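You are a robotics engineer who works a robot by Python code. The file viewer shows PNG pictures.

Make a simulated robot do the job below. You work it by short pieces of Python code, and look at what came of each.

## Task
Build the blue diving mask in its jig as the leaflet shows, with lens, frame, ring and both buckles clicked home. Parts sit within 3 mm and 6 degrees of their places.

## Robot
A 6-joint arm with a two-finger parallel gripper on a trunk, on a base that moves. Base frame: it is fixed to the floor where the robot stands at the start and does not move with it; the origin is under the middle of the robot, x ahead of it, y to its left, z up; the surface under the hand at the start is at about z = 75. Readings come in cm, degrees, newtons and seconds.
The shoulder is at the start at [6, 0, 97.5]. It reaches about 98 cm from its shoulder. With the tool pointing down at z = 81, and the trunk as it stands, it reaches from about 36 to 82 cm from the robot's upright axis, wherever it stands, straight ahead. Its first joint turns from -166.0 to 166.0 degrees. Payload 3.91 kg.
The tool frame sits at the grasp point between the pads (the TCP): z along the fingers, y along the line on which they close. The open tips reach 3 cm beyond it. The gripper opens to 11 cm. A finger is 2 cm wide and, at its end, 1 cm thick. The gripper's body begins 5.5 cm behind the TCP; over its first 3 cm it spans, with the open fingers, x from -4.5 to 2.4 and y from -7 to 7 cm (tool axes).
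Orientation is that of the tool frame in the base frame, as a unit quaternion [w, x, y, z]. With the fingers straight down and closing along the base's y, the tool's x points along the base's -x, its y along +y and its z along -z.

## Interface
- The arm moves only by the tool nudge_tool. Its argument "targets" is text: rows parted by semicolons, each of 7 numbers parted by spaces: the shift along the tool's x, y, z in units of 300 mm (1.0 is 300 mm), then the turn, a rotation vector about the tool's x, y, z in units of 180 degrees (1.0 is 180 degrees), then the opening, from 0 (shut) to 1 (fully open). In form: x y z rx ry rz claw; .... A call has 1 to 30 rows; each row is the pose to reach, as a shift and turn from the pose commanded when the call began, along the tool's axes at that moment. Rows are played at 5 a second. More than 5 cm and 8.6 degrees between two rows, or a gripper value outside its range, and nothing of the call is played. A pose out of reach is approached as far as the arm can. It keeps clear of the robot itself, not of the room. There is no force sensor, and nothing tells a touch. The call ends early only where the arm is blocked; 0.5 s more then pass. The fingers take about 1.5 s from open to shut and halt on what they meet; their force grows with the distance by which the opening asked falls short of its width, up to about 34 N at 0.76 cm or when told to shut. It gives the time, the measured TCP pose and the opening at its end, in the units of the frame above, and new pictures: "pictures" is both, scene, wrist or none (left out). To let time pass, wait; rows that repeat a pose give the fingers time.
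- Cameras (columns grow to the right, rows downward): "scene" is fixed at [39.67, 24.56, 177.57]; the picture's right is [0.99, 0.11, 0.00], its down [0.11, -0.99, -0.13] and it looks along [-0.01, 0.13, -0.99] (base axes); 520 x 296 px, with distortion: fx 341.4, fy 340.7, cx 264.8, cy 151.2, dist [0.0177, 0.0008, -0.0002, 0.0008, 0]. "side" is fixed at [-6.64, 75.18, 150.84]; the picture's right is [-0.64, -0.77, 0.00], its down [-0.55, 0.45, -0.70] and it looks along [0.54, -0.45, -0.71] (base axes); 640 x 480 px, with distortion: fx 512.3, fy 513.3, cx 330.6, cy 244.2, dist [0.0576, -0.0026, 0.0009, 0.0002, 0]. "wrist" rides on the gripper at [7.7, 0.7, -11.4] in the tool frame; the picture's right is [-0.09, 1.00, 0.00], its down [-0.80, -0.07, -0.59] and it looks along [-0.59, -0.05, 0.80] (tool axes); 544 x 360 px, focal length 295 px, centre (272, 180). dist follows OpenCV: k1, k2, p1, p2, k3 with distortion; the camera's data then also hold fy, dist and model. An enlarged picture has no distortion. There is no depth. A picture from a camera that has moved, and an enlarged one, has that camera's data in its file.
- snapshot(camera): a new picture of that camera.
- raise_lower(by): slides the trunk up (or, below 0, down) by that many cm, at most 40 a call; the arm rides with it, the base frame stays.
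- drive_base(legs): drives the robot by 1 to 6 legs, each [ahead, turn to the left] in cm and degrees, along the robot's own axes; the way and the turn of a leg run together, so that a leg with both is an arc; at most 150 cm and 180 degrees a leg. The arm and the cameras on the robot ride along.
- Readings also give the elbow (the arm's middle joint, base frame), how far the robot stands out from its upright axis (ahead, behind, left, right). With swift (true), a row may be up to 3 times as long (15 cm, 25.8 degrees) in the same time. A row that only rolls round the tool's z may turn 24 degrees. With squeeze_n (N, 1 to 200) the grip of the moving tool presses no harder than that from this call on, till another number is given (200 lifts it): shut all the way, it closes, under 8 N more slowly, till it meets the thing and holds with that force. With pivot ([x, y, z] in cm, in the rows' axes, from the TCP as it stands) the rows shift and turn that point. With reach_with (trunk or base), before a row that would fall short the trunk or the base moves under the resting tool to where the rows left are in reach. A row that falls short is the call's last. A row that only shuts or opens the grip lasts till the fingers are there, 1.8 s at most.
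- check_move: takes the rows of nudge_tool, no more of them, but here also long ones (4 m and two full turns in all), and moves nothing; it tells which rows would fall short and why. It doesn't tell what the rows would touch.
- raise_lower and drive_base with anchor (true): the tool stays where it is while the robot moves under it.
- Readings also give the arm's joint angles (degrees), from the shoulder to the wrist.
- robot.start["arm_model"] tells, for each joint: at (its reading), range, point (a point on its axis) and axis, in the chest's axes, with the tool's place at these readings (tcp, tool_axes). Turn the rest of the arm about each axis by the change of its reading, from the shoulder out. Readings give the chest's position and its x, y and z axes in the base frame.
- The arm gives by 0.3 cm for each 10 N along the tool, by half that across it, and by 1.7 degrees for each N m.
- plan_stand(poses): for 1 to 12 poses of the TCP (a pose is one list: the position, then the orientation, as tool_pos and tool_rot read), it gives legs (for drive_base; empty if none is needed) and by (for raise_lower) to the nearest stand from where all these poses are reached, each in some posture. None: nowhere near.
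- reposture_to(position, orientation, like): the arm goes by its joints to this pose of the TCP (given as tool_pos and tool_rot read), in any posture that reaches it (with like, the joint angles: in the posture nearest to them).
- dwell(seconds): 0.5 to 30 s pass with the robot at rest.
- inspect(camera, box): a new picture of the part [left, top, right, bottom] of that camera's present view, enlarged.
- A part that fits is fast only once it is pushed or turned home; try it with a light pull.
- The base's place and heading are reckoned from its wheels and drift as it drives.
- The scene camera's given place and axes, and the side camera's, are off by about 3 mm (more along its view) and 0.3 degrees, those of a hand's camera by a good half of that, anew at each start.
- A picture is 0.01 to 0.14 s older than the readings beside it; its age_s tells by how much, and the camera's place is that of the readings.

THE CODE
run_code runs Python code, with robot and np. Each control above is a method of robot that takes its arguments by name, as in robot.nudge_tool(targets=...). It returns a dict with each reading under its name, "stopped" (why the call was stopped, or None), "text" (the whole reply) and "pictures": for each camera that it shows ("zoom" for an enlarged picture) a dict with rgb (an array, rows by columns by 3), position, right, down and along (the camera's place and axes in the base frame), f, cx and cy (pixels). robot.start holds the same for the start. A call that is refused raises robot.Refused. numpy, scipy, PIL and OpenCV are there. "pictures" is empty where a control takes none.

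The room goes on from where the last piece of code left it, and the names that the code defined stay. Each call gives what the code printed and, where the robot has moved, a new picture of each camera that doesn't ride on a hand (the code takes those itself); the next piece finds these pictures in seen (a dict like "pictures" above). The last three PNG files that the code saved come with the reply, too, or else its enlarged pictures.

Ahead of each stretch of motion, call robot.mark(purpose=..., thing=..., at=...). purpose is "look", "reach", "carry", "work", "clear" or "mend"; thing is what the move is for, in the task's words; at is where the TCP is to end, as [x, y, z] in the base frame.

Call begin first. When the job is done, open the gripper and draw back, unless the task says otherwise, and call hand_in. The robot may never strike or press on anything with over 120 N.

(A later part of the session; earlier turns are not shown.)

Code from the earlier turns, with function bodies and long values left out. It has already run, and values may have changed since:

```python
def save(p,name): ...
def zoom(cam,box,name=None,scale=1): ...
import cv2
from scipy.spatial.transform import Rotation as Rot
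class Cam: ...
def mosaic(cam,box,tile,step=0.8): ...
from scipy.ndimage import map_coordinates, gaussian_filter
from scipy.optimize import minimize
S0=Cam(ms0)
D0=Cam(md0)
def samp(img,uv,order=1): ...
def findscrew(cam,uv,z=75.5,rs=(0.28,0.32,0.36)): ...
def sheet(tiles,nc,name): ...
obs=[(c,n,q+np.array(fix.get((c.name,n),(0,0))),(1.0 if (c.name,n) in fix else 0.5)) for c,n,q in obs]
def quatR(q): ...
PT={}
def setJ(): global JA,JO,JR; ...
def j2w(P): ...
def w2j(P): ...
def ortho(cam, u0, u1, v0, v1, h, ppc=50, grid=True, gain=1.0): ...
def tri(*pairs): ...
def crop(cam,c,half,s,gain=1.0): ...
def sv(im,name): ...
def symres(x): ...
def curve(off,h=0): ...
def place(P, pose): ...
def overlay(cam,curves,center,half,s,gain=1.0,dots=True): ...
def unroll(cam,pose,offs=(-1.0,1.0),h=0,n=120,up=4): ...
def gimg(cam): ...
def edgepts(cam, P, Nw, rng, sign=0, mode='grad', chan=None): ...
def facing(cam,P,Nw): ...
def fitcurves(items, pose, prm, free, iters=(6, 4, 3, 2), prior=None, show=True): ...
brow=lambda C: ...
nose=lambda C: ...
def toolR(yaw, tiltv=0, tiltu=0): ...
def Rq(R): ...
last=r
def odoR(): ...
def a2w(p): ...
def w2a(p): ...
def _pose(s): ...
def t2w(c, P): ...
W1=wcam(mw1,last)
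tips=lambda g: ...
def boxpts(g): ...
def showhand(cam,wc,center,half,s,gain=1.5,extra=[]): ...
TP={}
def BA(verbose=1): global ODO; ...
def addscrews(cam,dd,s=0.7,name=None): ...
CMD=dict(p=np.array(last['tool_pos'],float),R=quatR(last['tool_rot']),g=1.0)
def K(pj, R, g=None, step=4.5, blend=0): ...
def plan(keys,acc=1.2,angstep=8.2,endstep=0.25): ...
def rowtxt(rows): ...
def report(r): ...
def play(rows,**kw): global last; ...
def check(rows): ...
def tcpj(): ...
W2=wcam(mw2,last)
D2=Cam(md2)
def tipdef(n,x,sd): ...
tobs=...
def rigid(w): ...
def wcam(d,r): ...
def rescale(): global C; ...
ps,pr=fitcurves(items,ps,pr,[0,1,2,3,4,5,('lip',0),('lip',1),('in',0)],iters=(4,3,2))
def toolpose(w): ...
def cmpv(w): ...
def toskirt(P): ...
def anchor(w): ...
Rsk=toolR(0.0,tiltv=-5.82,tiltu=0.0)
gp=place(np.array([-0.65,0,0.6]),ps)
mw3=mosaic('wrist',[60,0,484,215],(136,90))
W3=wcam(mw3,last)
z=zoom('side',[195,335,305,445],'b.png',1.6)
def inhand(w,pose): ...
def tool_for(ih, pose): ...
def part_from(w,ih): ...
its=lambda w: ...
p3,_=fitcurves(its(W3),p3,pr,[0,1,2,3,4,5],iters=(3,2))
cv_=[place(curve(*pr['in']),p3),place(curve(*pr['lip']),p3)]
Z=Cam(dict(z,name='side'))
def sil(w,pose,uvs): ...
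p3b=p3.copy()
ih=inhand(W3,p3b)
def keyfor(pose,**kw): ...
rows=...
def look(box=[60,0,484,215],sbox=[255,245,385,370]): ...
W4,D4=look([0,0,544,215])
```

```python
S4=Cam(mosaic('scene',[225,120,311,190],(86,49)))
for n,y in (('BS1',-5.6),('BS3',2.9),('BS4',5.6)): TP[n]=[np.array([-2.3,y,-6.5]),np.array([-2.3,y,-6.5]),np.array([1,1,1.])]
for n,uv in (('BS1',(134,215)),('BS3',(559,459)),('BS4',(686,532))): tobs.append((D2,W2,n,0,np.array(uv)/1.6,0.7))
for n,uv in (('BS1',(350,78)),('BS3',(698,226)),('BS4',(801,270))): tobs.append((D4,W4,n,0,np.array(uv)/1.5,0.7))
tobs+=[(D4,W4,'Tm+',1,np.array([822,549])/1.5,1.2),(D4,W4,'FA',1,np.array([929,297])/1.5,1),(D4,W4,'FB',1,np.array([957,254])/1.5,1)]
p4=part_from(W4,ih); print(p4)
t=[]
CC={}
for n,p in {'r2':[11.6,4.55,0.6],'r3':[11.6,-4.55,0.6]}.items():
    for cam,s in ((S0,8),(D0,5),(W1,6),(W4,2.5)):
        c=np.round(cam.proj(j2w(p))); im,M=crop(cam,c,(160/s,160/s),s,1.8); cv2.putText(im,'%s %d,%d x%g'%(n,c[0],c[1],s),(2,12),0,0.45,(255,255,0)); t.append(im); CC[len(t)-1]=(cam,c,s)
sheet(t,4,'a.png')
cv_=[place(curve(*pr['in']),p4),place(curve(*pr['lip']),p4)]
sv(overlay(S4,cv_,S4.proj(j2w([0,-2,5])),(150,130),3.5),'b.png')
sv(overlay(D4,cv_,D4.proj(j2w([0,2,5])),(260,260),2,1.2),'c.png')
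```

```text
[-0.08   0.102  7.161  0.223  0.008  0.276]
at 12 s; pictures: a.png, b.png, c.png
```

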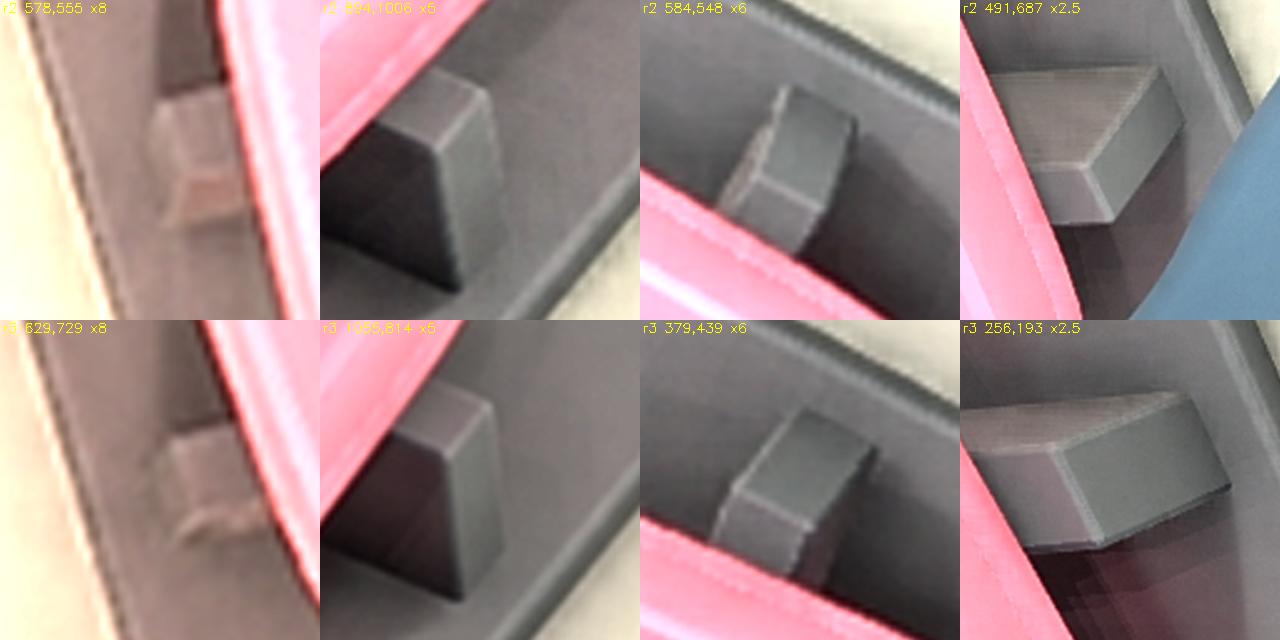

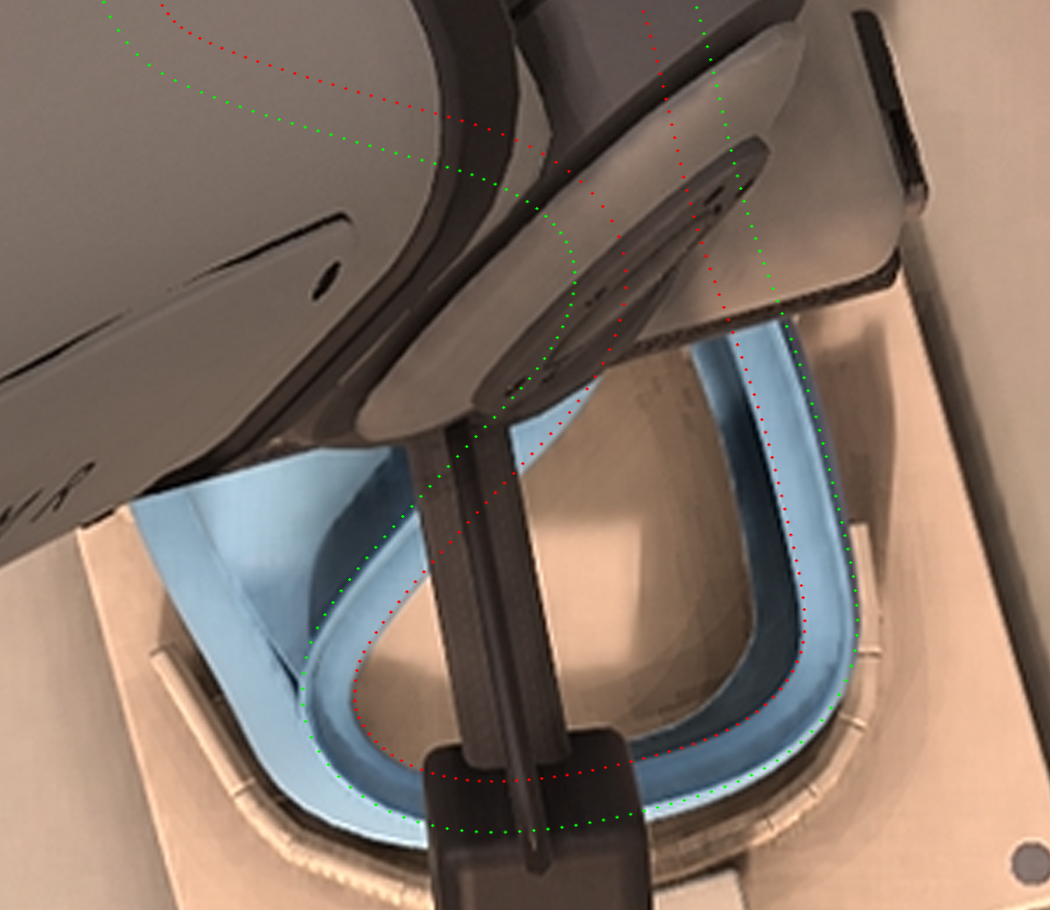

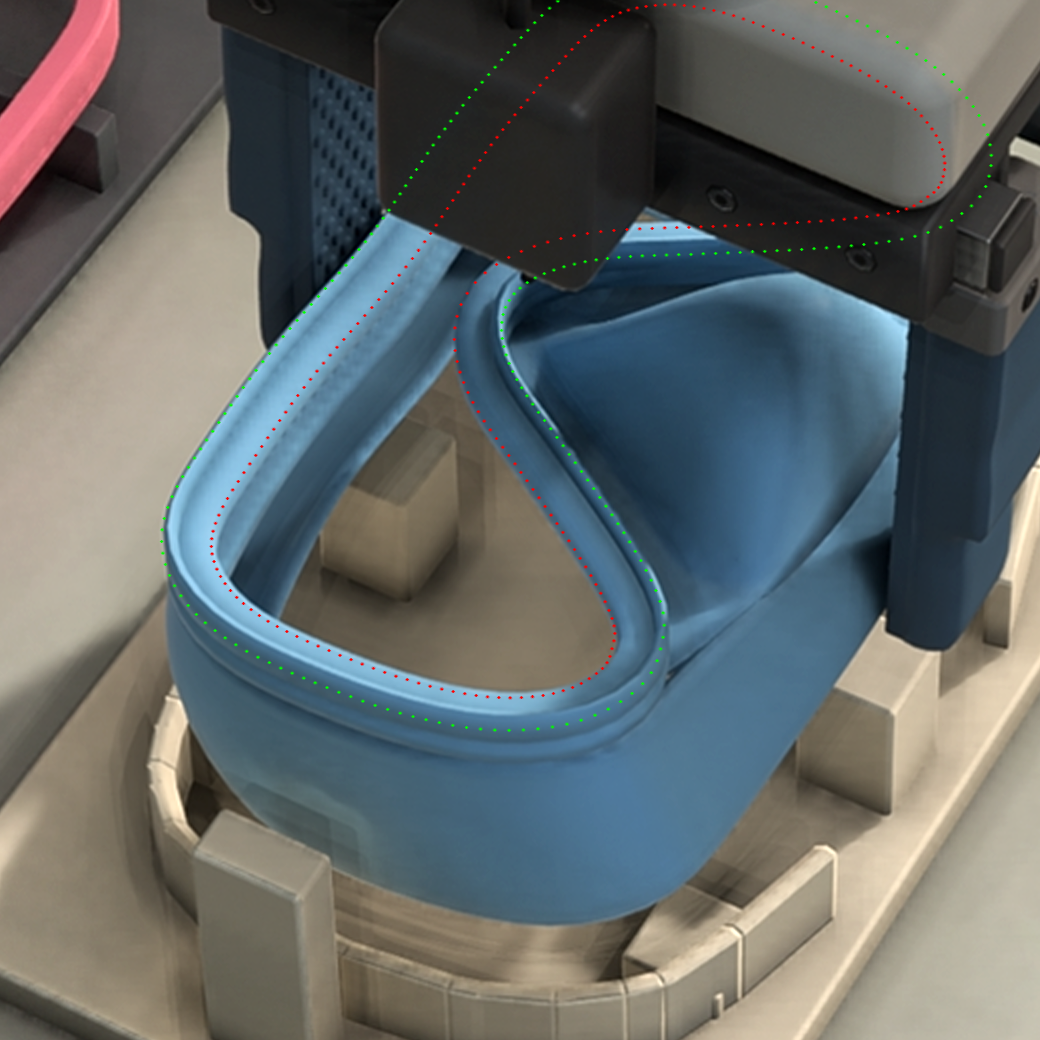

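```python
def pick(i,xy,nc=4,sz=320):
    cam,c,s=CC[i]; return cam,c+(np.array(xy,float)-[(i%nc)*sz+sz/2,(i//nc)*sz+sz/2])/s
def addpt(n,lst,s=0.8):
    if n not in PT: PT[n]=j2w(tri(*lst)[0]); print(n,tri(*lst))
    for c_,uv in lst: obs.append((c_,n,np.array(uv,float),s))
addpt('r2a',[pick(0,(166,106)),pick(1,(437,149)),pick(2,(813,205)),pick(3,(1110,220))])
addpt('r2b',[pick(0,(186,175)),pick(1,(484,94)),pick(2,(762,176)),pick(3,(1087,167))])
addpt('r3a',[pick(4,(174,440)),pick(5,(446,457)),pick(6,(807,525)),pick(7,(1099,541))])
addpt('r3b',[pick(5,(490,406)),pick(6,(737,488)),pick(7,(1058,451))])
ESD=np.array([.06,.06,.06,.08,.08,.08])
BA(); rescale(); cmpv(W2); cmpv(W4)
def bluemask(cam,er=5,dil=0):
    a=gaussian_filter(cam.rgb.astype(np.float32),(1,1,0)); return ((a[...,2]-a[...,0])>12)
items=[(D4,'lip',lambda C,f:(f<-0.15)&(C[:,0]>2.5)&(C[:,1]>2.8),dict(sign=0,sc=1.5)),
       (D4,'in',lambda C,f:(f>0.25)&(C[:,1]>1.5),dict(chan=(-1,0,1),sc=1.5)),
       (S4,'in',lambda C,f:(C[:,1]<-2.5)&(np.abs(C[:,0]+0.3)>1.7),dict(sign=1))]+its(W4)
p4=part_from(W4,ih); print(p4)
p4,_=fitcurves(items,p4,pr,[0,1,2,3,4,5],iters=(4,3,2))
```

```text
r2a (array([11.67 ,  4.808,  0.971]), [0.3, 0.8, 1.0, 2.5])
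r2b (array([11.664,  4.349,  0.965]), [0.3, 0.6, 0.3, 1.7])
r3a (array([11.668, -4.335,  0.977]), [0.4, 0.5, 0.9, 4.3])
r3b (array([11.637, -4.818,  1.014]), [0.6, 0.9, 3.7])
scene [ 0.203  0.044  0.508  0.012 -0.073 -0.206] sd [0.242 0.197 0.141 0.104 0.141 0.103]
side [ 0.174 -0.187  0.115 -0.035 -0.049  0.03 ] sd [0.17  0.11  0.179 0.055 0.08  0.08 ]
wrist [ 0.001 -0.042 -0.06  -0.058  0.007 -0.002] sd [0.031 0.026 0.038 0.072 0.08  0.08 ]
ODO [ 0.65  -0.592 -0.965] [0.11  0.113 0.106] JO [39.209 39.214 75.833] 21.599867505044827 arm JO [38.478 39.865 75.833] len 56.72234241602569
wrist [-0.009  0.01  -0.01  -0.003 -0.022  0.01 ] {'B1': [0.1, -0.1], 'B4': [0.1, 0.1], 'B3': [0.0, -0.3], 'J3': [-0.1, -0.1], 'S1': [0.2, 0.3], 'S2': [-0.2, -0.0], 'S4': [-0.1, 0.0]}
wrist [ 0.016  0.015  0.003 -0.02   0.033 -0.015] {'J1': [0.1, 0.0], 'J2': [0.1, 0.1], 'J3': [0.1, 0.1], 'B2': [-0.1, -0.3], 'R1': [0.1, -0.5], 'ra': [0.3, 0.2], 'rb': [-1.0, -0.0], 'r2a': [0.9, 0.6], 'r2b': [-0.7, -0.2], 'r3a': [0.2, 0.3], 'r3b': [0.0, -0.1]}
wrist [-0.037  0.034 -0.044  0.025 -0.05  -0.001] {'R2': [-0.1, 0.1], 'ra': [-0.1, -0.3], 'rb': [0.1, 0.3]}
wrist [ 0.02  -0.052  0.057 -0.021  0.03   0.006] {'r2a': [-0.0, -0.4], 'r2b': [0.0, 0.3], 'r3a': [0.1, -0.1], 'r3b': [-0.1, 0.0]}
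BS1 [-2.349 -4.611 -6.397] [[-0.5, -0.3], [0.7, 0.3]]
BS3 [-2.362  2.523 -6.424] [[0.1, 0.0], [-0.1, -0.0]]
BS4 [-2.365  4.572 -6.426] [[-0.1, -0.0], [0.1, 0.0]]
FA [-0.55   1.597 -4.878] [[-0.1, -0.1], [-0.2, 0.3], [0.2, -0.8], [-0.3, -0.5]]
FB [ 0.566  1.6   -4.888] [[0.1, -0.1], [0.3, -0.2], [0.1, 0.9], [-0.3, 0.6]]
Tm+ [-0.96   0.058  2.978] [[0.1, 0.8], [0.1, 0.8], [0.4, -0.3], [-1.3, -0.1]]
Tm- [-0.962 -0.059  2.974] [[0.2, 0.8], [0.2, 0.8], [-0.2, 0.3], [-0.2, -0.3], [0.6, -0.0]]
Tp+ [0.96  0.05  2.964] [[-0.3, -0.7], [-0.3, -0.7]]
Tp- [ 0.96  -0.042  2.964] [[-0.1, -0.9], [-0.1, -0.9], [-0.3, -0.1]]
vis [-0.077 21.155  9.671] read [ 0.041 -0.061  0.036] [ 0.02  0.12 -0.04] cam [ 0.001 -0.03   0.053] [-0.03 -0.01  0.04] cmd [-0.085 -0.006 -0.057] [0.14 0.06 0.09]
vis [-0.804  0.043  7.799] read [ 0.079  0.058 -0.022] [ 0.   -0.01  0.03] cam [-0.075  0.054 -0.092] [ 0.01 -0.06 -0.04] cmd [ 0.082 -0.04   0.082] [-0.22 -0.04 -0.28]
[-0.088  0.019  7.251  0.216  0.044  0.271]
pose [-0.142  0.003  7.344 -1.317  0.3   -0.137] {'lip': [0.277, 0.175], 'in': [-0.404, 0.0]} n [18, 41, 56, 57, 49] med 0.23 sd [0.006 0.005 0.013 0.185 0.221 0.083]
at 12 s; pictures: none, as the robot has not moved
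```

```python
anchor(W4); ih=inhand(W4,p4)
rows=plan([keyfor([0,0,6.7,0,0,0],step=0.7,blend=0.3),keyfor([0,0,5.05,0,0,0],step=0.6)])
r=play(rows)
W5,D5=look()
items=[(D5,'lip',lambda C,f:(f<-0.15)&(C[:,0]>2.5)&(C[:,1]>3.2),dict(sign=0,sc=1.5)),
       (D5,'in',lambda C,f:(f>0.25)&(C[:,1]>2),dict(chan=(-1,0,1),sc=1.5))]+its(W5)
p5=part_from(W5,ih); print(p5)
p5,_=fitcurves(items,p5,pr,[0,1,2,3,4,5],iters=(4,3,2))
cv_=[place(curve(*pr['in']),p5),place(curve(*pr['lip']),p5)]
sv(overlay(D5,cv_,D5.proj(j2w([0,2,4])),(260,260),2,1.2),'a.png')
```

```text
t 13.1 stopped None grip 9.33 TCP jig [-0.75   0.014  5.607] meas-cmd (jig axes) [-0.085 -0.014  0.105] rot [-0.042  0.041 -0.089] J [11.9, 22.9, 0.0, 129.1, 1.9, 25.7, -65.8] trunk [-40.0, 21.0]
[-0.092 -0.011  5.234 -0.08   0.016 -0.162]
pose [-0.035  0.077  5.131 -0.637  0.142  0.26 ] {'lip': [0.277, 0.175], 'in': [-0.404, 0.0]} n [15, 41, 58, 53] med 0.17 sd [0.007 0.005 0.017 0.236 0.164 0.109]
at 13 s; pictures: scene, side, a.png
```

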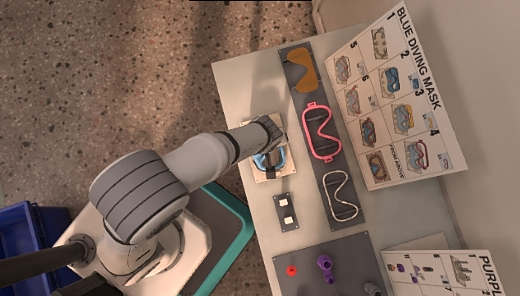

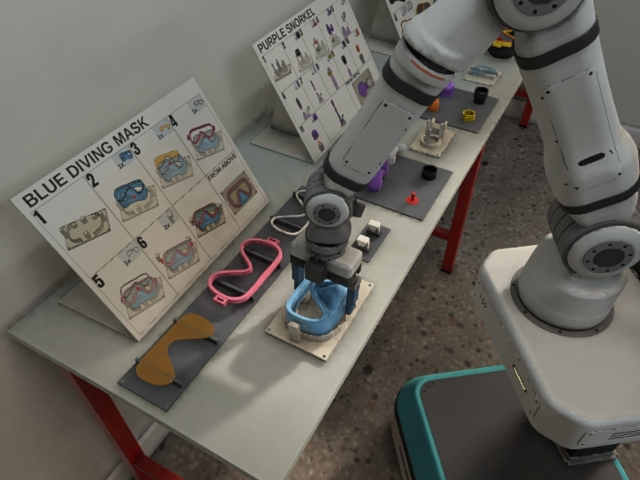

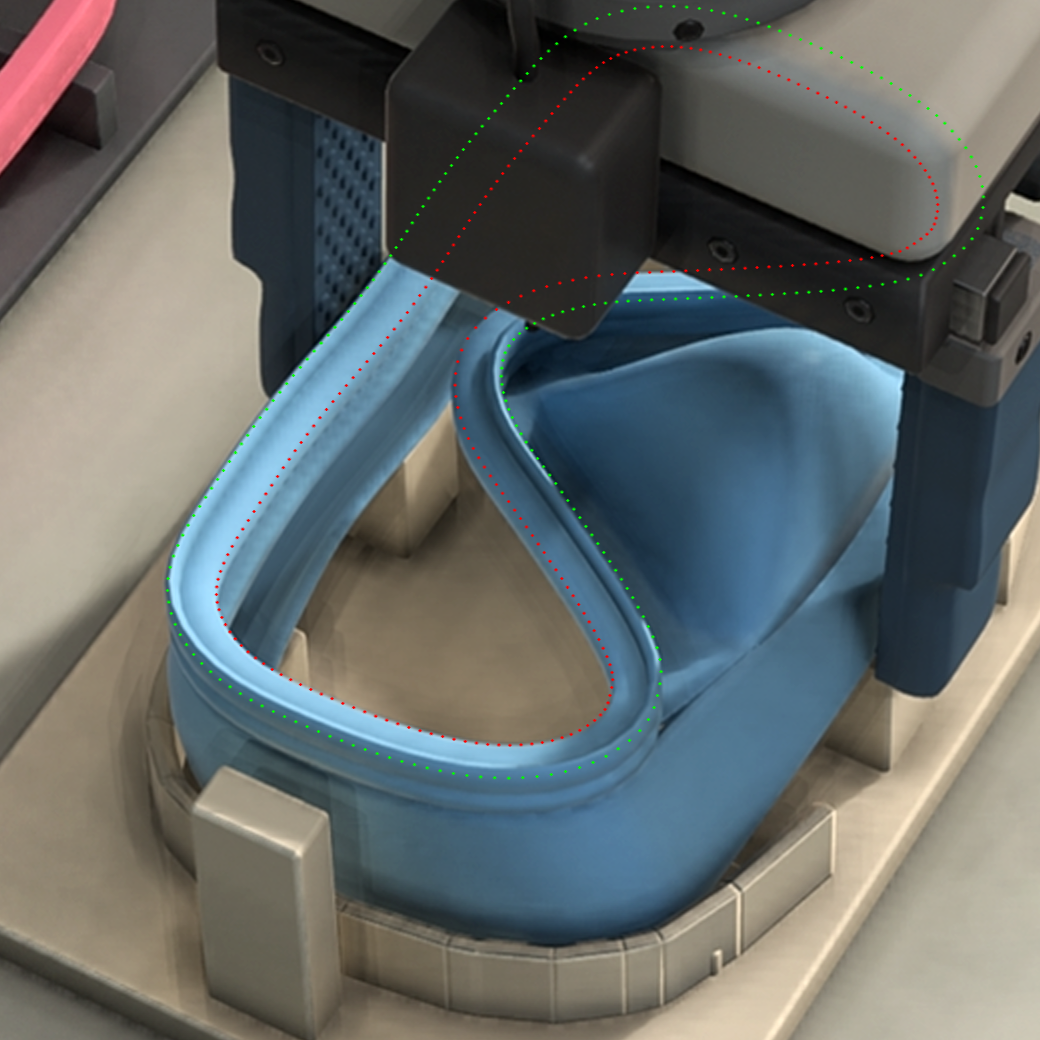

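```python
kk=2133/2016
for a,b in [((718,185),(193,1197)),((985,966),(928,402)),((982,258),(168,620)),((1058,467),(380,432))]: print(tri((S0,a),(D0,np.array(b)*kk)))
al=lambda C,f:np.ones(len(C),bool)
lit=[(S0,'top',lambda C,f:f<0,dict(chan=(-1,0,1))),(S0,'bot',lambda C,f:f>0,dict(chan=(-1,0,1))),(D0,'top',lambda C,f:f<0,dict(chan=(-1,0,1),sc=1.5)),(D0,'bot',lambda C,f:f>0,dict(chan=(-1,0,1),sc=1.5))]
pl,prl=fitcurves(lit,[16.56,19.95,1.0,0,0,0],{'top':[0,0.3],'bot':[0,0]},[0,1,2,5,('top',0),('top',1),('bot',0)],iters=(4,3,2))
Rl=toolR(0)
p0=tcpj(); R0=odoR()@CMD['R']
robot.mark(purpose='clear',thing='blue mask skirt',at=[float(a) for a in w2a(j2w(p0+[0,0,7]))])
r=play([(CMD['p'],CMD['R'],10.5/11.03)],squeeze_n=12)
rows=plan([K(p0+[0,0,8],Rl,g=10.5/11.03,step=2.5,blend=2.0),K([pl[0]+2.28,pl[1],11.5],Rl,g=4/11.03,blend=4),K([pl[0]+2.28,pl[1],6.3],Rl,g=4/11.03,step=2)])
check(rows)
robot.mark(purpose='reach',thing='lens',at=[float(a) for a in w2a(j2w([pl[0]+2.28,pl[1],4.0]))])
r=play(rows)
W6,D6=look(sbox=[115,300,235,400]); sv(W6.rgb,'a.png'); sv(cv2.resize(D6.rgb,None,fx=1.5,fy=1.5,interpolation=cv2.INTER_CUBIC),'b.png')
```

```text
(array([24.177, 21.508, -0.417]), [0.8, 1.4])
(array([ 25.181, -20.394,  -0.303]), [1.6, 2.1])
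(array([31.176, 10.749, 11.781]), [2.0, 3.1])
(array([31.6  ,  0.644, 11.518]), [1.9, 2.7])
pose [16.581 19.975  1.015  0.     0.    -0.004] {'top': [-0.011, 0.278], 'bot': [-0.001, 0.0]} n [143, 97, 113, 127] med 0.17 sd [0.003 0.002 0.01  0.031 0.004 0.012 0.004]
t 13.7 stopped None grip 10.41 TCP jig [-0.667  0.163  5.477] meas-cmd (jig axes) [-0.002  0.135 -0.025] rot [-0.108  0.135 -0.088] J [11.9, 23.2, 0.0, 129.2, 1.9, 25.5, -65.9] trunk [-40.0, 21.0]
14 rows; every row is in reach
t 17.0 stopped None grip 6.82 TCP jig [19.128 19.887  6.137] meas-cmd (jig axes) [ 0.267 -0.088 -0.163] rot [-0.355  0.312 -0.072] J [3.8, 52.9, 0.0, 68.5, 0.1, 59.0, -55.8] trunk [-40.0, 21.0]
at 19 s; pictures: scene, side, a.png, b.png
```

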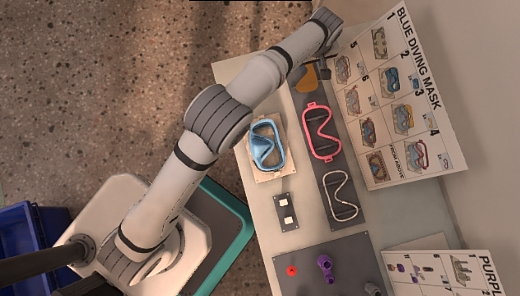

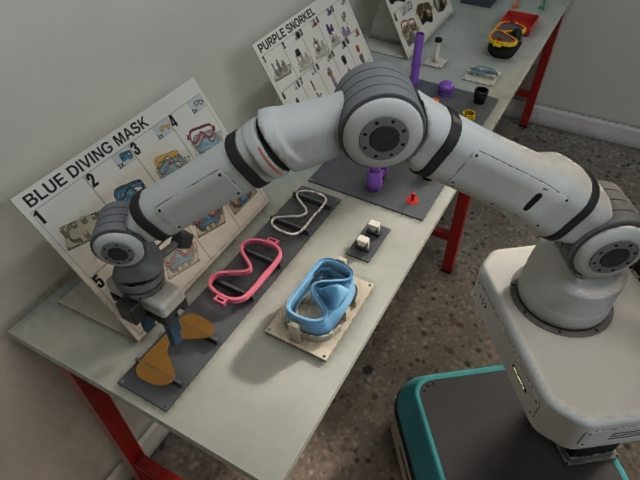

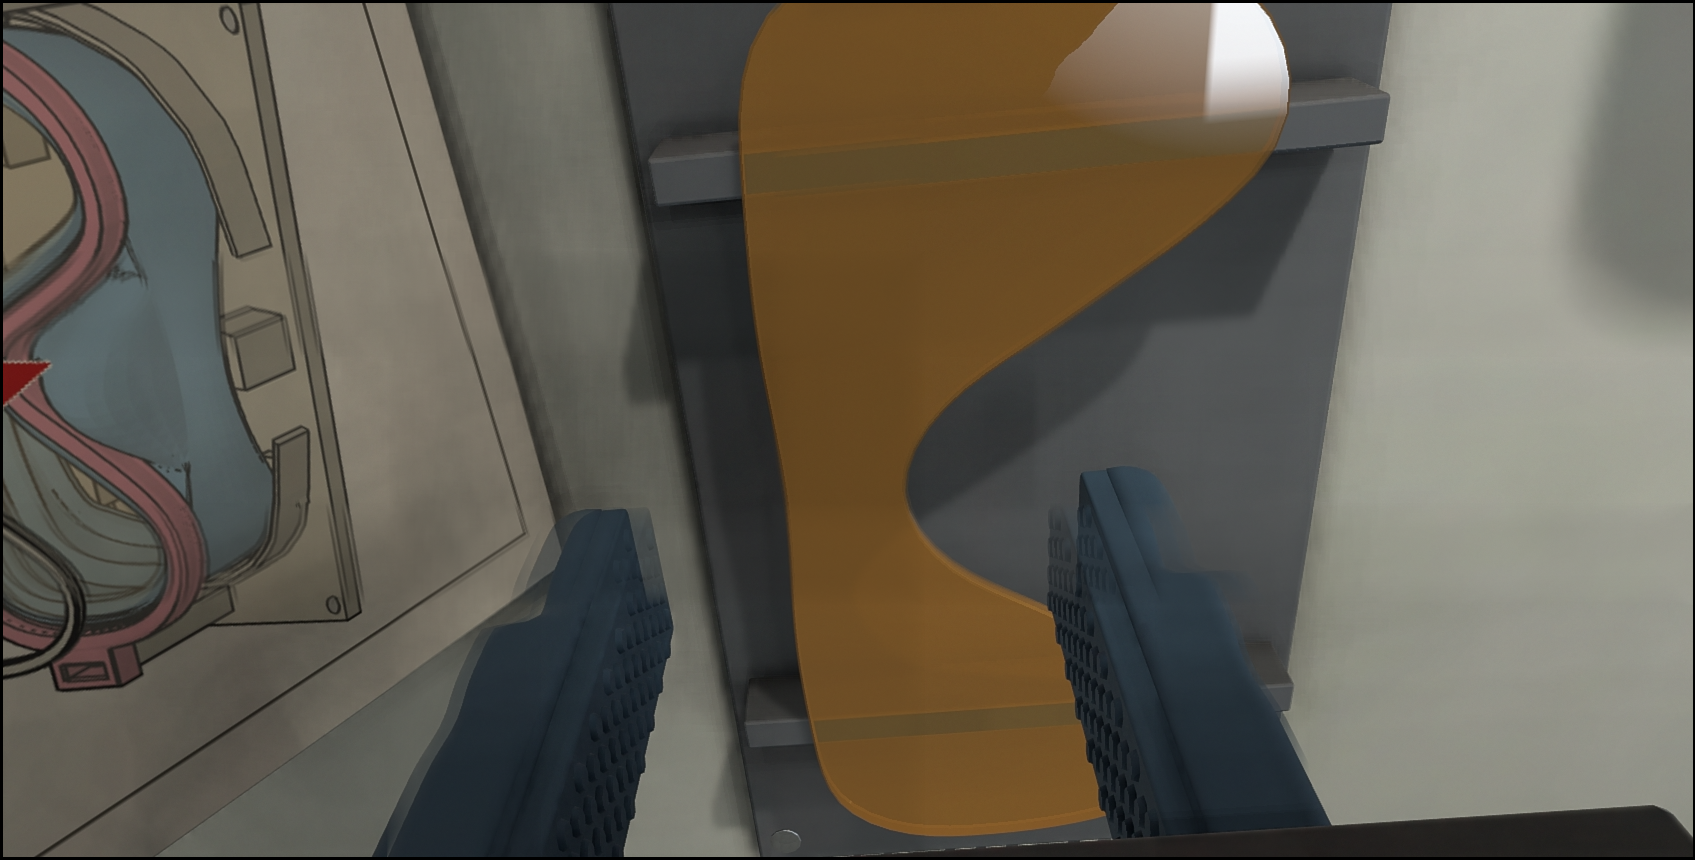

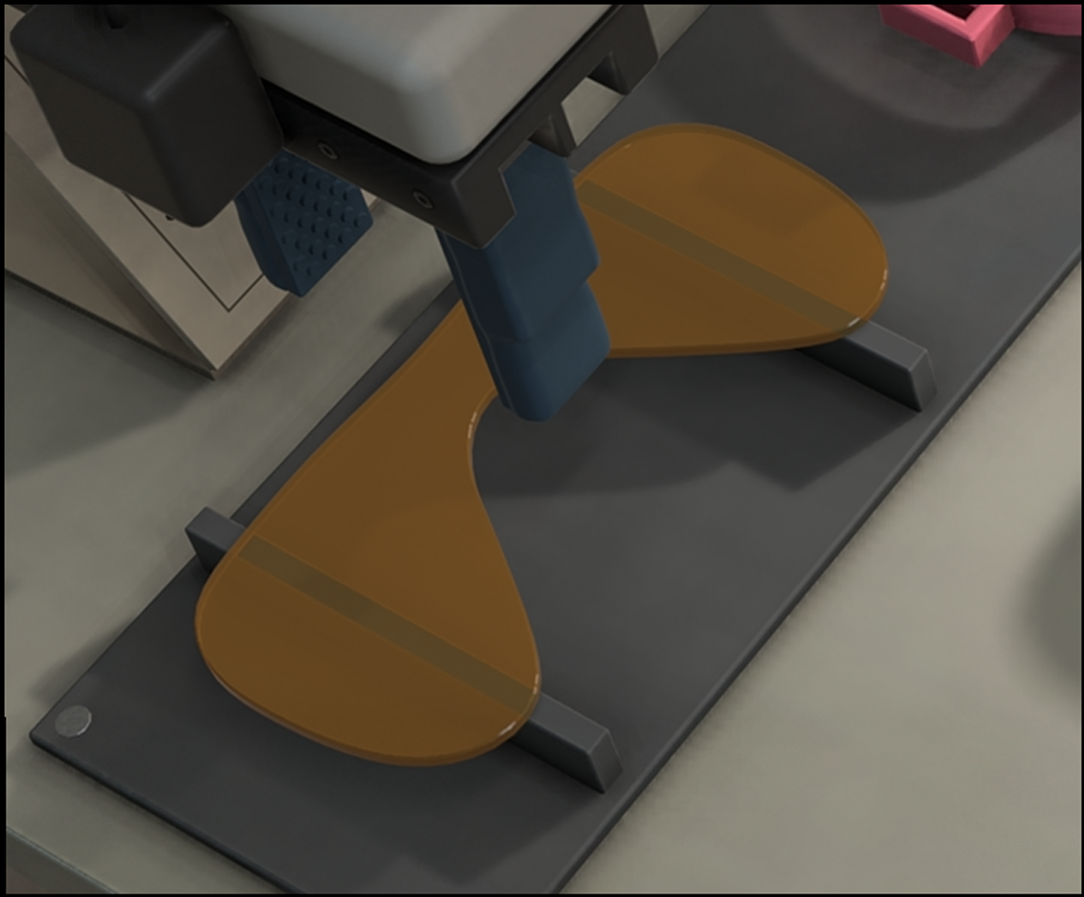

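```python
r=robot.snapshot(camera='wrist'); print(r['text']); 
if 'tool_pos' in r: last=r
W6,D6=look(sbox=[115,300,235,400]); sv(W6.rgb,'a.png')
S6=Cam(mosaic('scene',[225,105,311,190],(86,49))); D6j=Cam(mosaic('side',[262,245,380,365],(106,80)))
items=[(D6j,'lip',lambda C,f:(f<-0.15)&~nose(C)&(C[:,0]>-2.5)&(C[:,1]>-6),dict(chan=(1,0,-1),sc=1.5)),
       (D6j,'in',lambda C,f:(f>0.25),dict(sign=1,sc=1.5)),
       (S6,'in',lambda C,f:(f>0.0),dict(sign=1))]
items[1]=(D6j,'in',lambda C,f:(f>0.25),dict(sign=0,sc=1.5)); items[2]=(S6,'in',lambda C,f:(f>0.0),dict(sign=0))
pj,_=fitcurves(items,[0,0.03,5.0,0,0,0],pr,[0,1,2,3,4,5],iters=(5,4,3,2))
cv_=[place(curve(*pr['in']),pj),place(curve(*pr['lip']),pj)]
sv(overlay(S6,cv_,S6.proj(j2w([0,0,4])),(150,200),3),'b.png')
sv(overlay(D6j,cv_,D6j.proj(j2w([0,0,3])),(270,290),2,1.1),'c.png')
```

```text
taken
pose [-0.041  0.108  5.177 -0.427 -0.457  0.208] {'lip': [0.277, 0.175], 'in': [-0.404, 0.0]} n [67, 86, 89] med 0.16 sd [0.005 0.004 0.008 0.073 0.103 0.056]
at 19 s; pictures: a.png, b.png, c.png
```

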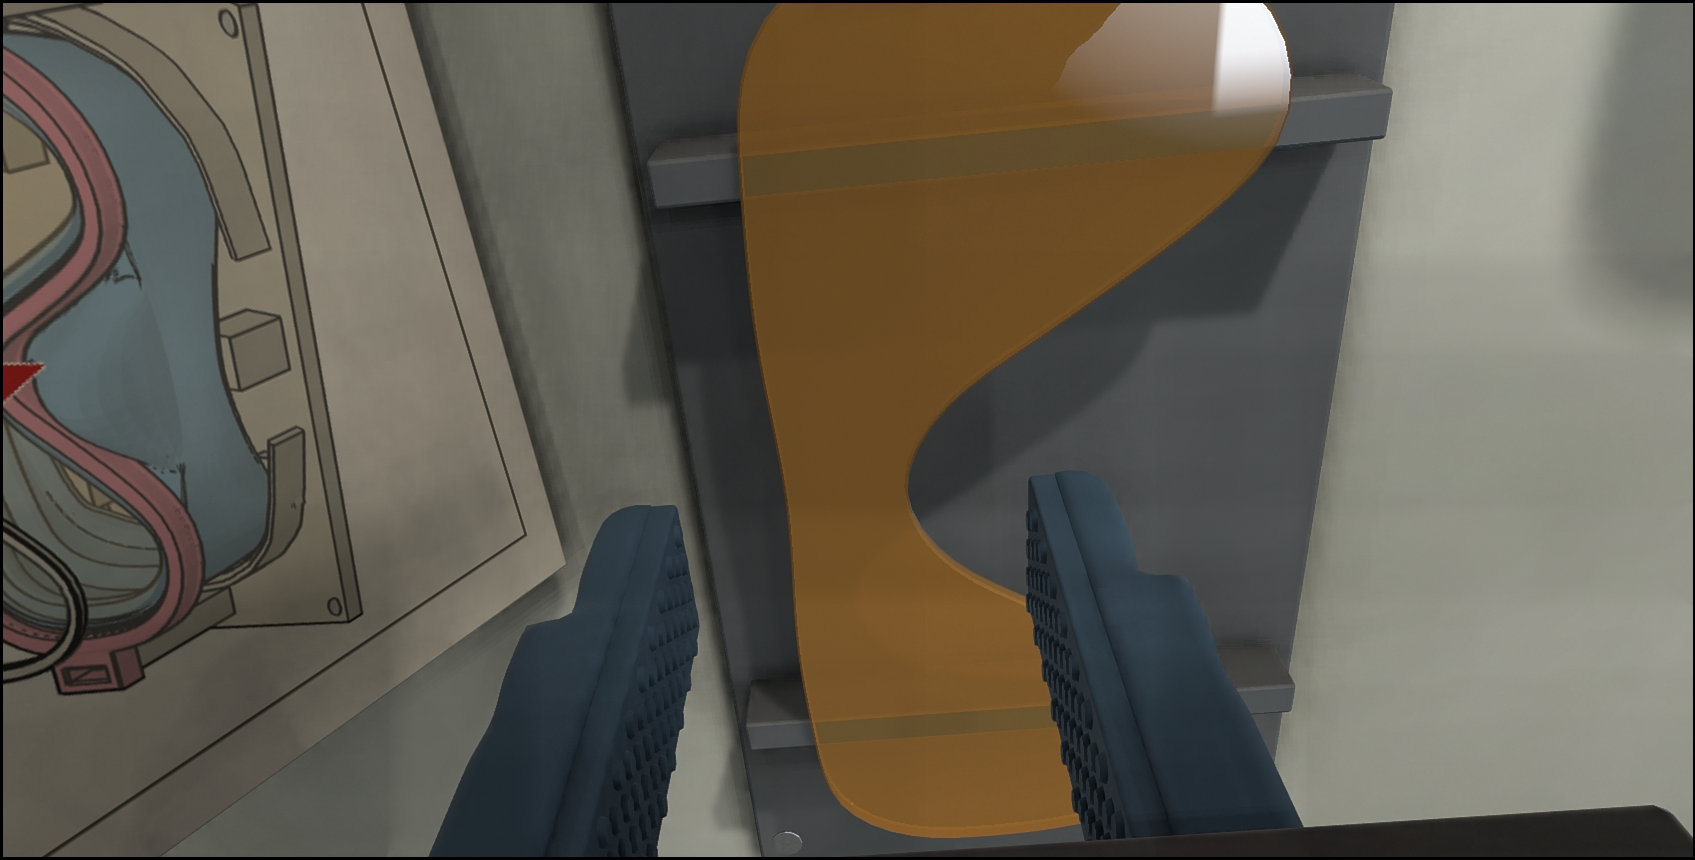

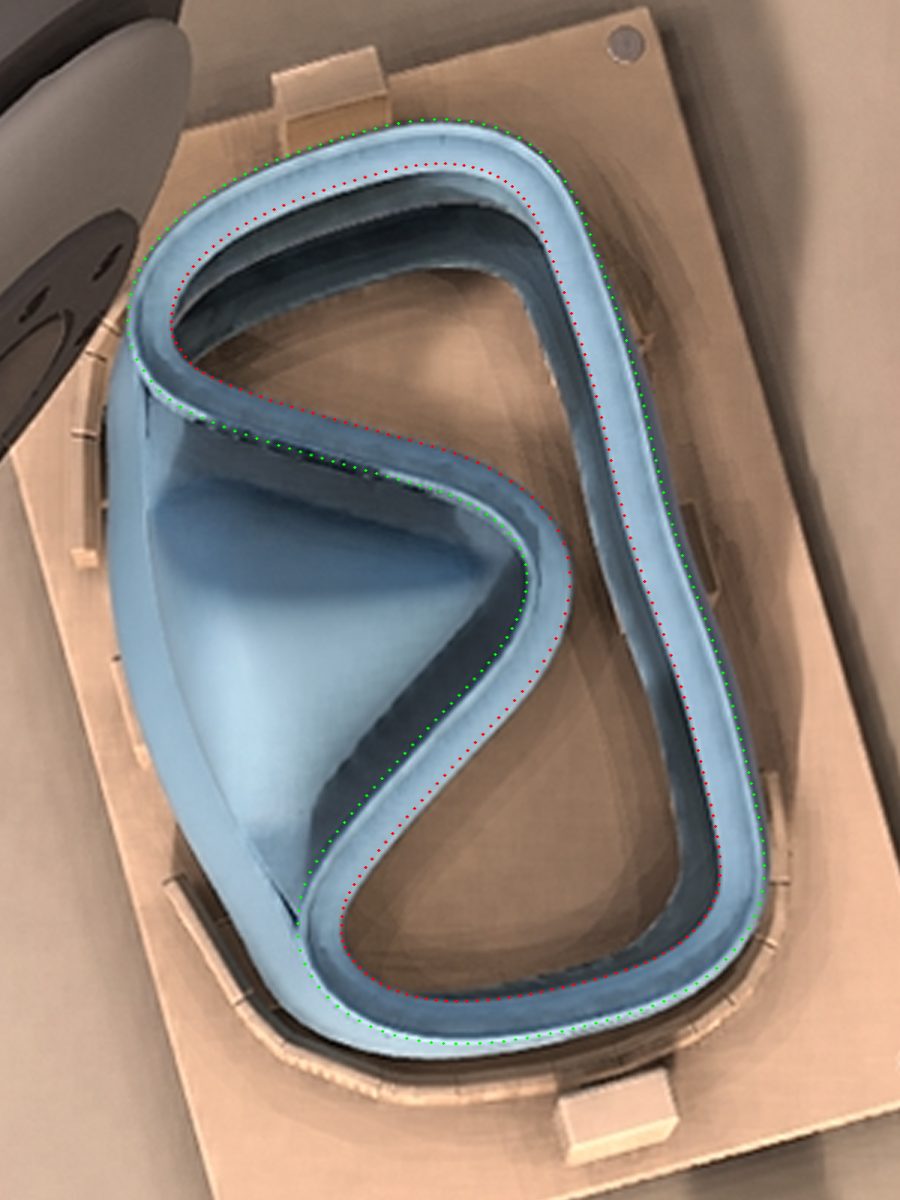

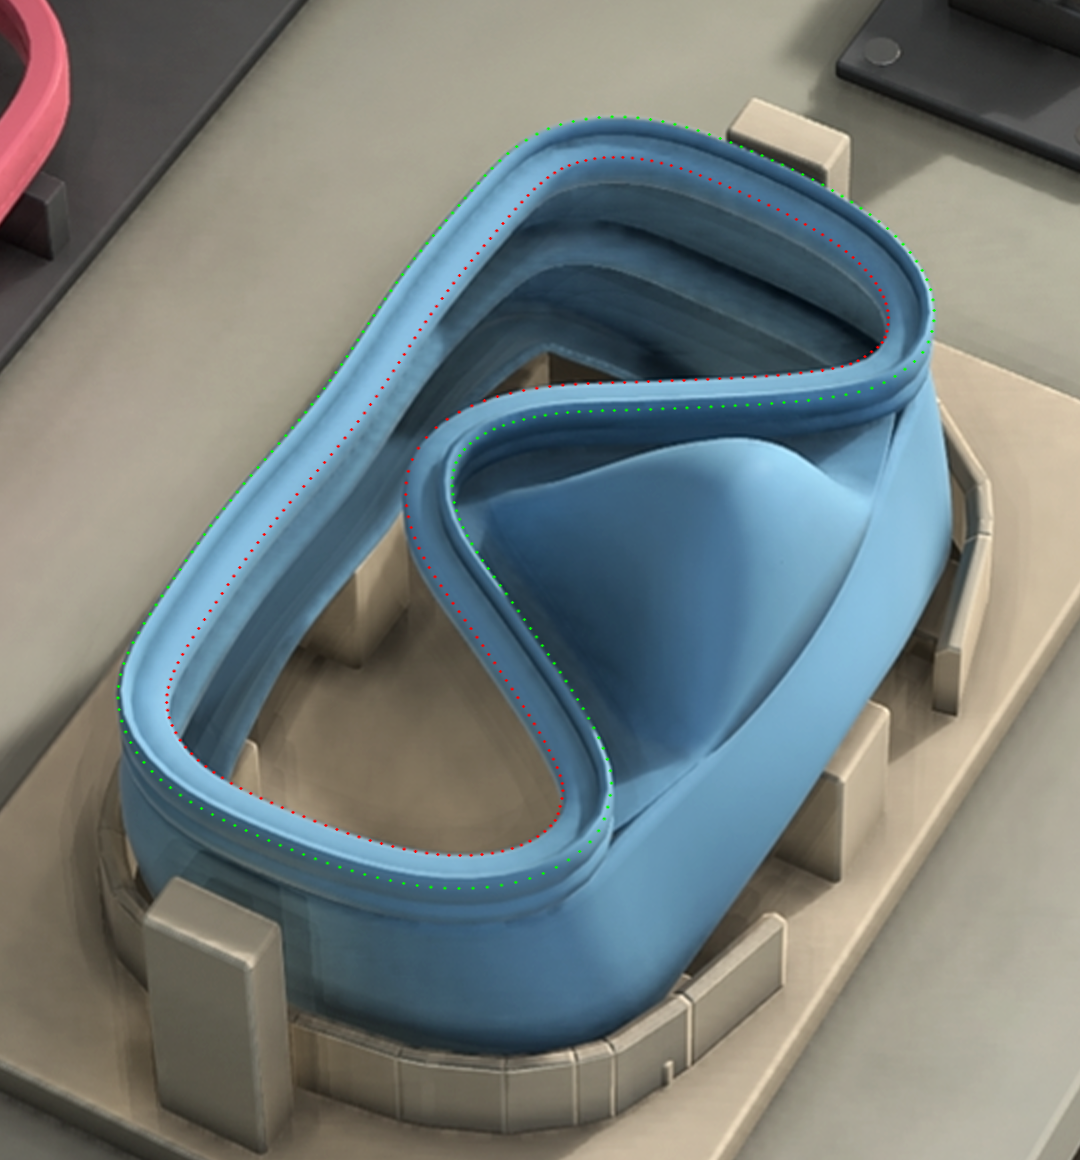

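```python
def findtool(cam,w,n,rng=0.3):
    g=gimg(cam); P=TP[n][0]+([0,w.gw/2,0] if n[0]=='F' else 0)
    ax=(np.array([0,1.,0]),np.array([0,0,1.])) if n[0]=='B' else (np.array([1.,0,0]),np.array([0,0,1.]))
    th=np.linspace(0,2*np.pi,24,endpoint=False); e=np.cos(th)[:,None]*ax[0]+np.sin(th)[:,None]*ax[1]
    rs=np.arange(0.02,0.34,0.04)
    base=cam.proj(t2w(w,P)); pat=cam.proj(t2w(w,P+rs[:,None,None]*e[None]))-base
    def sc(x):
        v=samp(g,base+x+pat); m_=v.mean(1); return -(np.abs(np.diff(m_)).sum())/(v.std(1).mean()+2)
    px=cam.f/np.linalg.norm(t2w(w,P)-cam.pose()[0])*rng
    best=min((sc(np.array([a,b])),a,b) for a in np.arange(-px,px,1) for b in np.arange(-px,px,1))
    o=minimize(sc,best[1:],method='Nelder-Mead',options=dict(xatol=.02,initial_simplex=np.array(best[1:])+[[0,0],[.5,0],[0,.5]]))
    return base+o.x,o.x,-o.fun
for cam,w in ((D2,W2),(D4,W4),(D5,W5),(D6,W6)):
    for n in ('BS1','BS3','BS4'):
        uv=cam.proj(t2w(w,TP[n][0]))
        if 15<uv[0]<cam.rgb.shape[1]-15 and 15<uv[1]<cam.rgb.shape[0]-15: print(n,*findtool(cam,w,n))
W6.gw=4.65
print(W6.proj(t2w(W6,tips(4.65))))
sv(showhand(D6,W6,(300,200),(220,190),2.5),'a.png')
cmpv(W6)
```

```text
BS1 [ 83.765 135.242] [0.56  1.156] 5.344047546386719
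BS3 [348.947 287.245] [-0.492  0.336] 5.1752753257751465
BS4 [429.199 333.324] [0.517 0.841] 5.29111909866333
BS1 [233.773  52.398] [-0.259  0.079] 4.427778720855713
BS3 [464.213 150.802] [-1.045  0.172] 5.324805736541748
BS4 [533.641 180.573] [-0.454  0.552] 5.195981502532959
BS1 [239.32   99.732] [-1.164  0.455] 4.523784637451172
BS3 [465.352 198.247] [-2.028  0.165] 5.9493279457092285
BS4 [533.488 227.995] [-1.368  0.406] 5.583187580108643
BS3 [218.004 100.408] [ 3.227 -0.737] 4.400983810424805
BS4 [281.257 133.03 ] [ 3.875 -0.534] 4.991926193237305
[[1026.683  472.947]
 [1026.395  603.008]
 [ 679.167  501.123]
 [ 703.002  627.396]]
vis [18.987 19.881  6.098] read [0.141 0.006 0.039] [-0.19  0.16  0.01] cam [-0.141 -0.006 -0.039] [ 0.19 -0.16 -0.01] cmd [-0.126  0.094  0.202] [ 0.16 -0.16  0.08]
at 19 s; pictures: a.png
```

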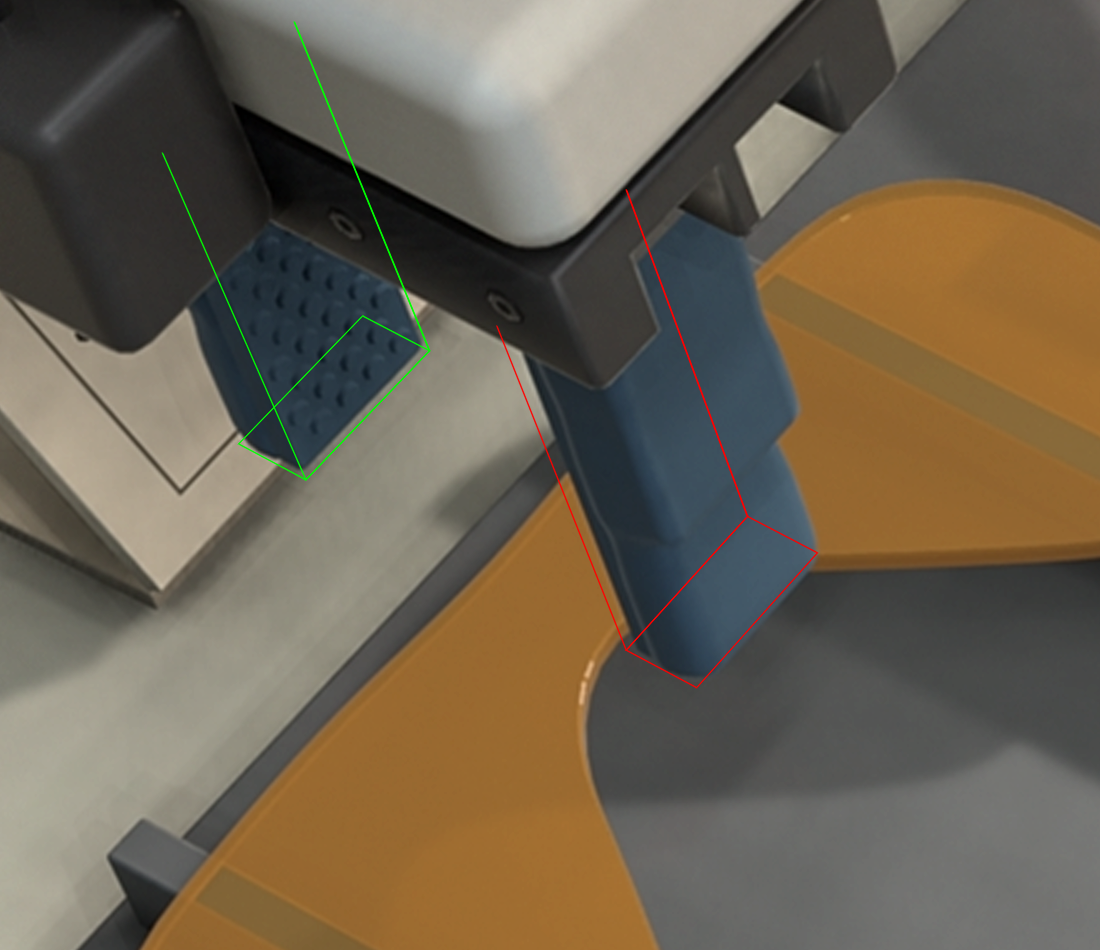

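```python
tobs=[o for o in tobs if not o[2].startswith('BS')]
def addbody(cam,w,names=('BS1','BS3','BS4'),s=0.4):
    out=[]
    for n in names:
        uv=cam.proj(t2w(w,TP[n][0]))
        if 15<uv[0]<cam.rgb.shape[1]-15 and 15<uv[1]<cam.rgb.shape[0]-15:
            q,dx,sc=findtool(cam,w,n)
            if sc>3.5: out.append((cam,w,n,0,q,s))
    return out
for cam,w in ((D2,W2),(D4,W4),(D6,W6)): tobs+=addbody(cam,w)
cam=W6; t=[]
for uv in ((1388,112),(652,184),(1292,697),(749,735)):
    im,M=crop(W6,uv,(40,40),4,1.8); t.append(im)
sheet(t,4,'a.png')
addscrews(W6,dict(R2=(787,842)),s=1.0)
W6.gw=4.62
tobs+=[(W6,W6,'Tp+',1,np.array([1030,476.]),2),(W6,W6,'Tp-',-1,np.array([676,505.]),2)]
# lens edges seen from the hand
lw=lambda w:[(w,'top',lambda C,f:(f<-0.02),dict(chan=(-1,0,1),sc=2.5,th=10)),(w,'bot',lambda C,f:(f>0.02),dict(chan=(-1,0,1),sc=2.5,th=10))]
prl={'top':[-0.01,0.285],'bot':[-0.005,0]}
p6,_=fitcurves(lw(W6),pl,prl,[0,1,2,3,4,5],iters=(8,5,3,2)); print(pl)
sv(overlay(W6,[place(curve(*prl['top']),p6),place(curve(*prl['bot']),p6)],(1000,430),(330,430),1.5,1.3),'b.png')
```

```text
pose [16.68  19.907  1.015 -0.593  0.23   0.022] {'top': [-0.01, 0.285], 'bot': [-0.005, 0.0]} n [142, 17] med 0.1 sd [0.002 0.004 0.007 0.049 0.16  0.024]
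[16.581 19.975  1.015  0.     0.    -0.004]
at 19 s; pictures: a.png, b.png
```

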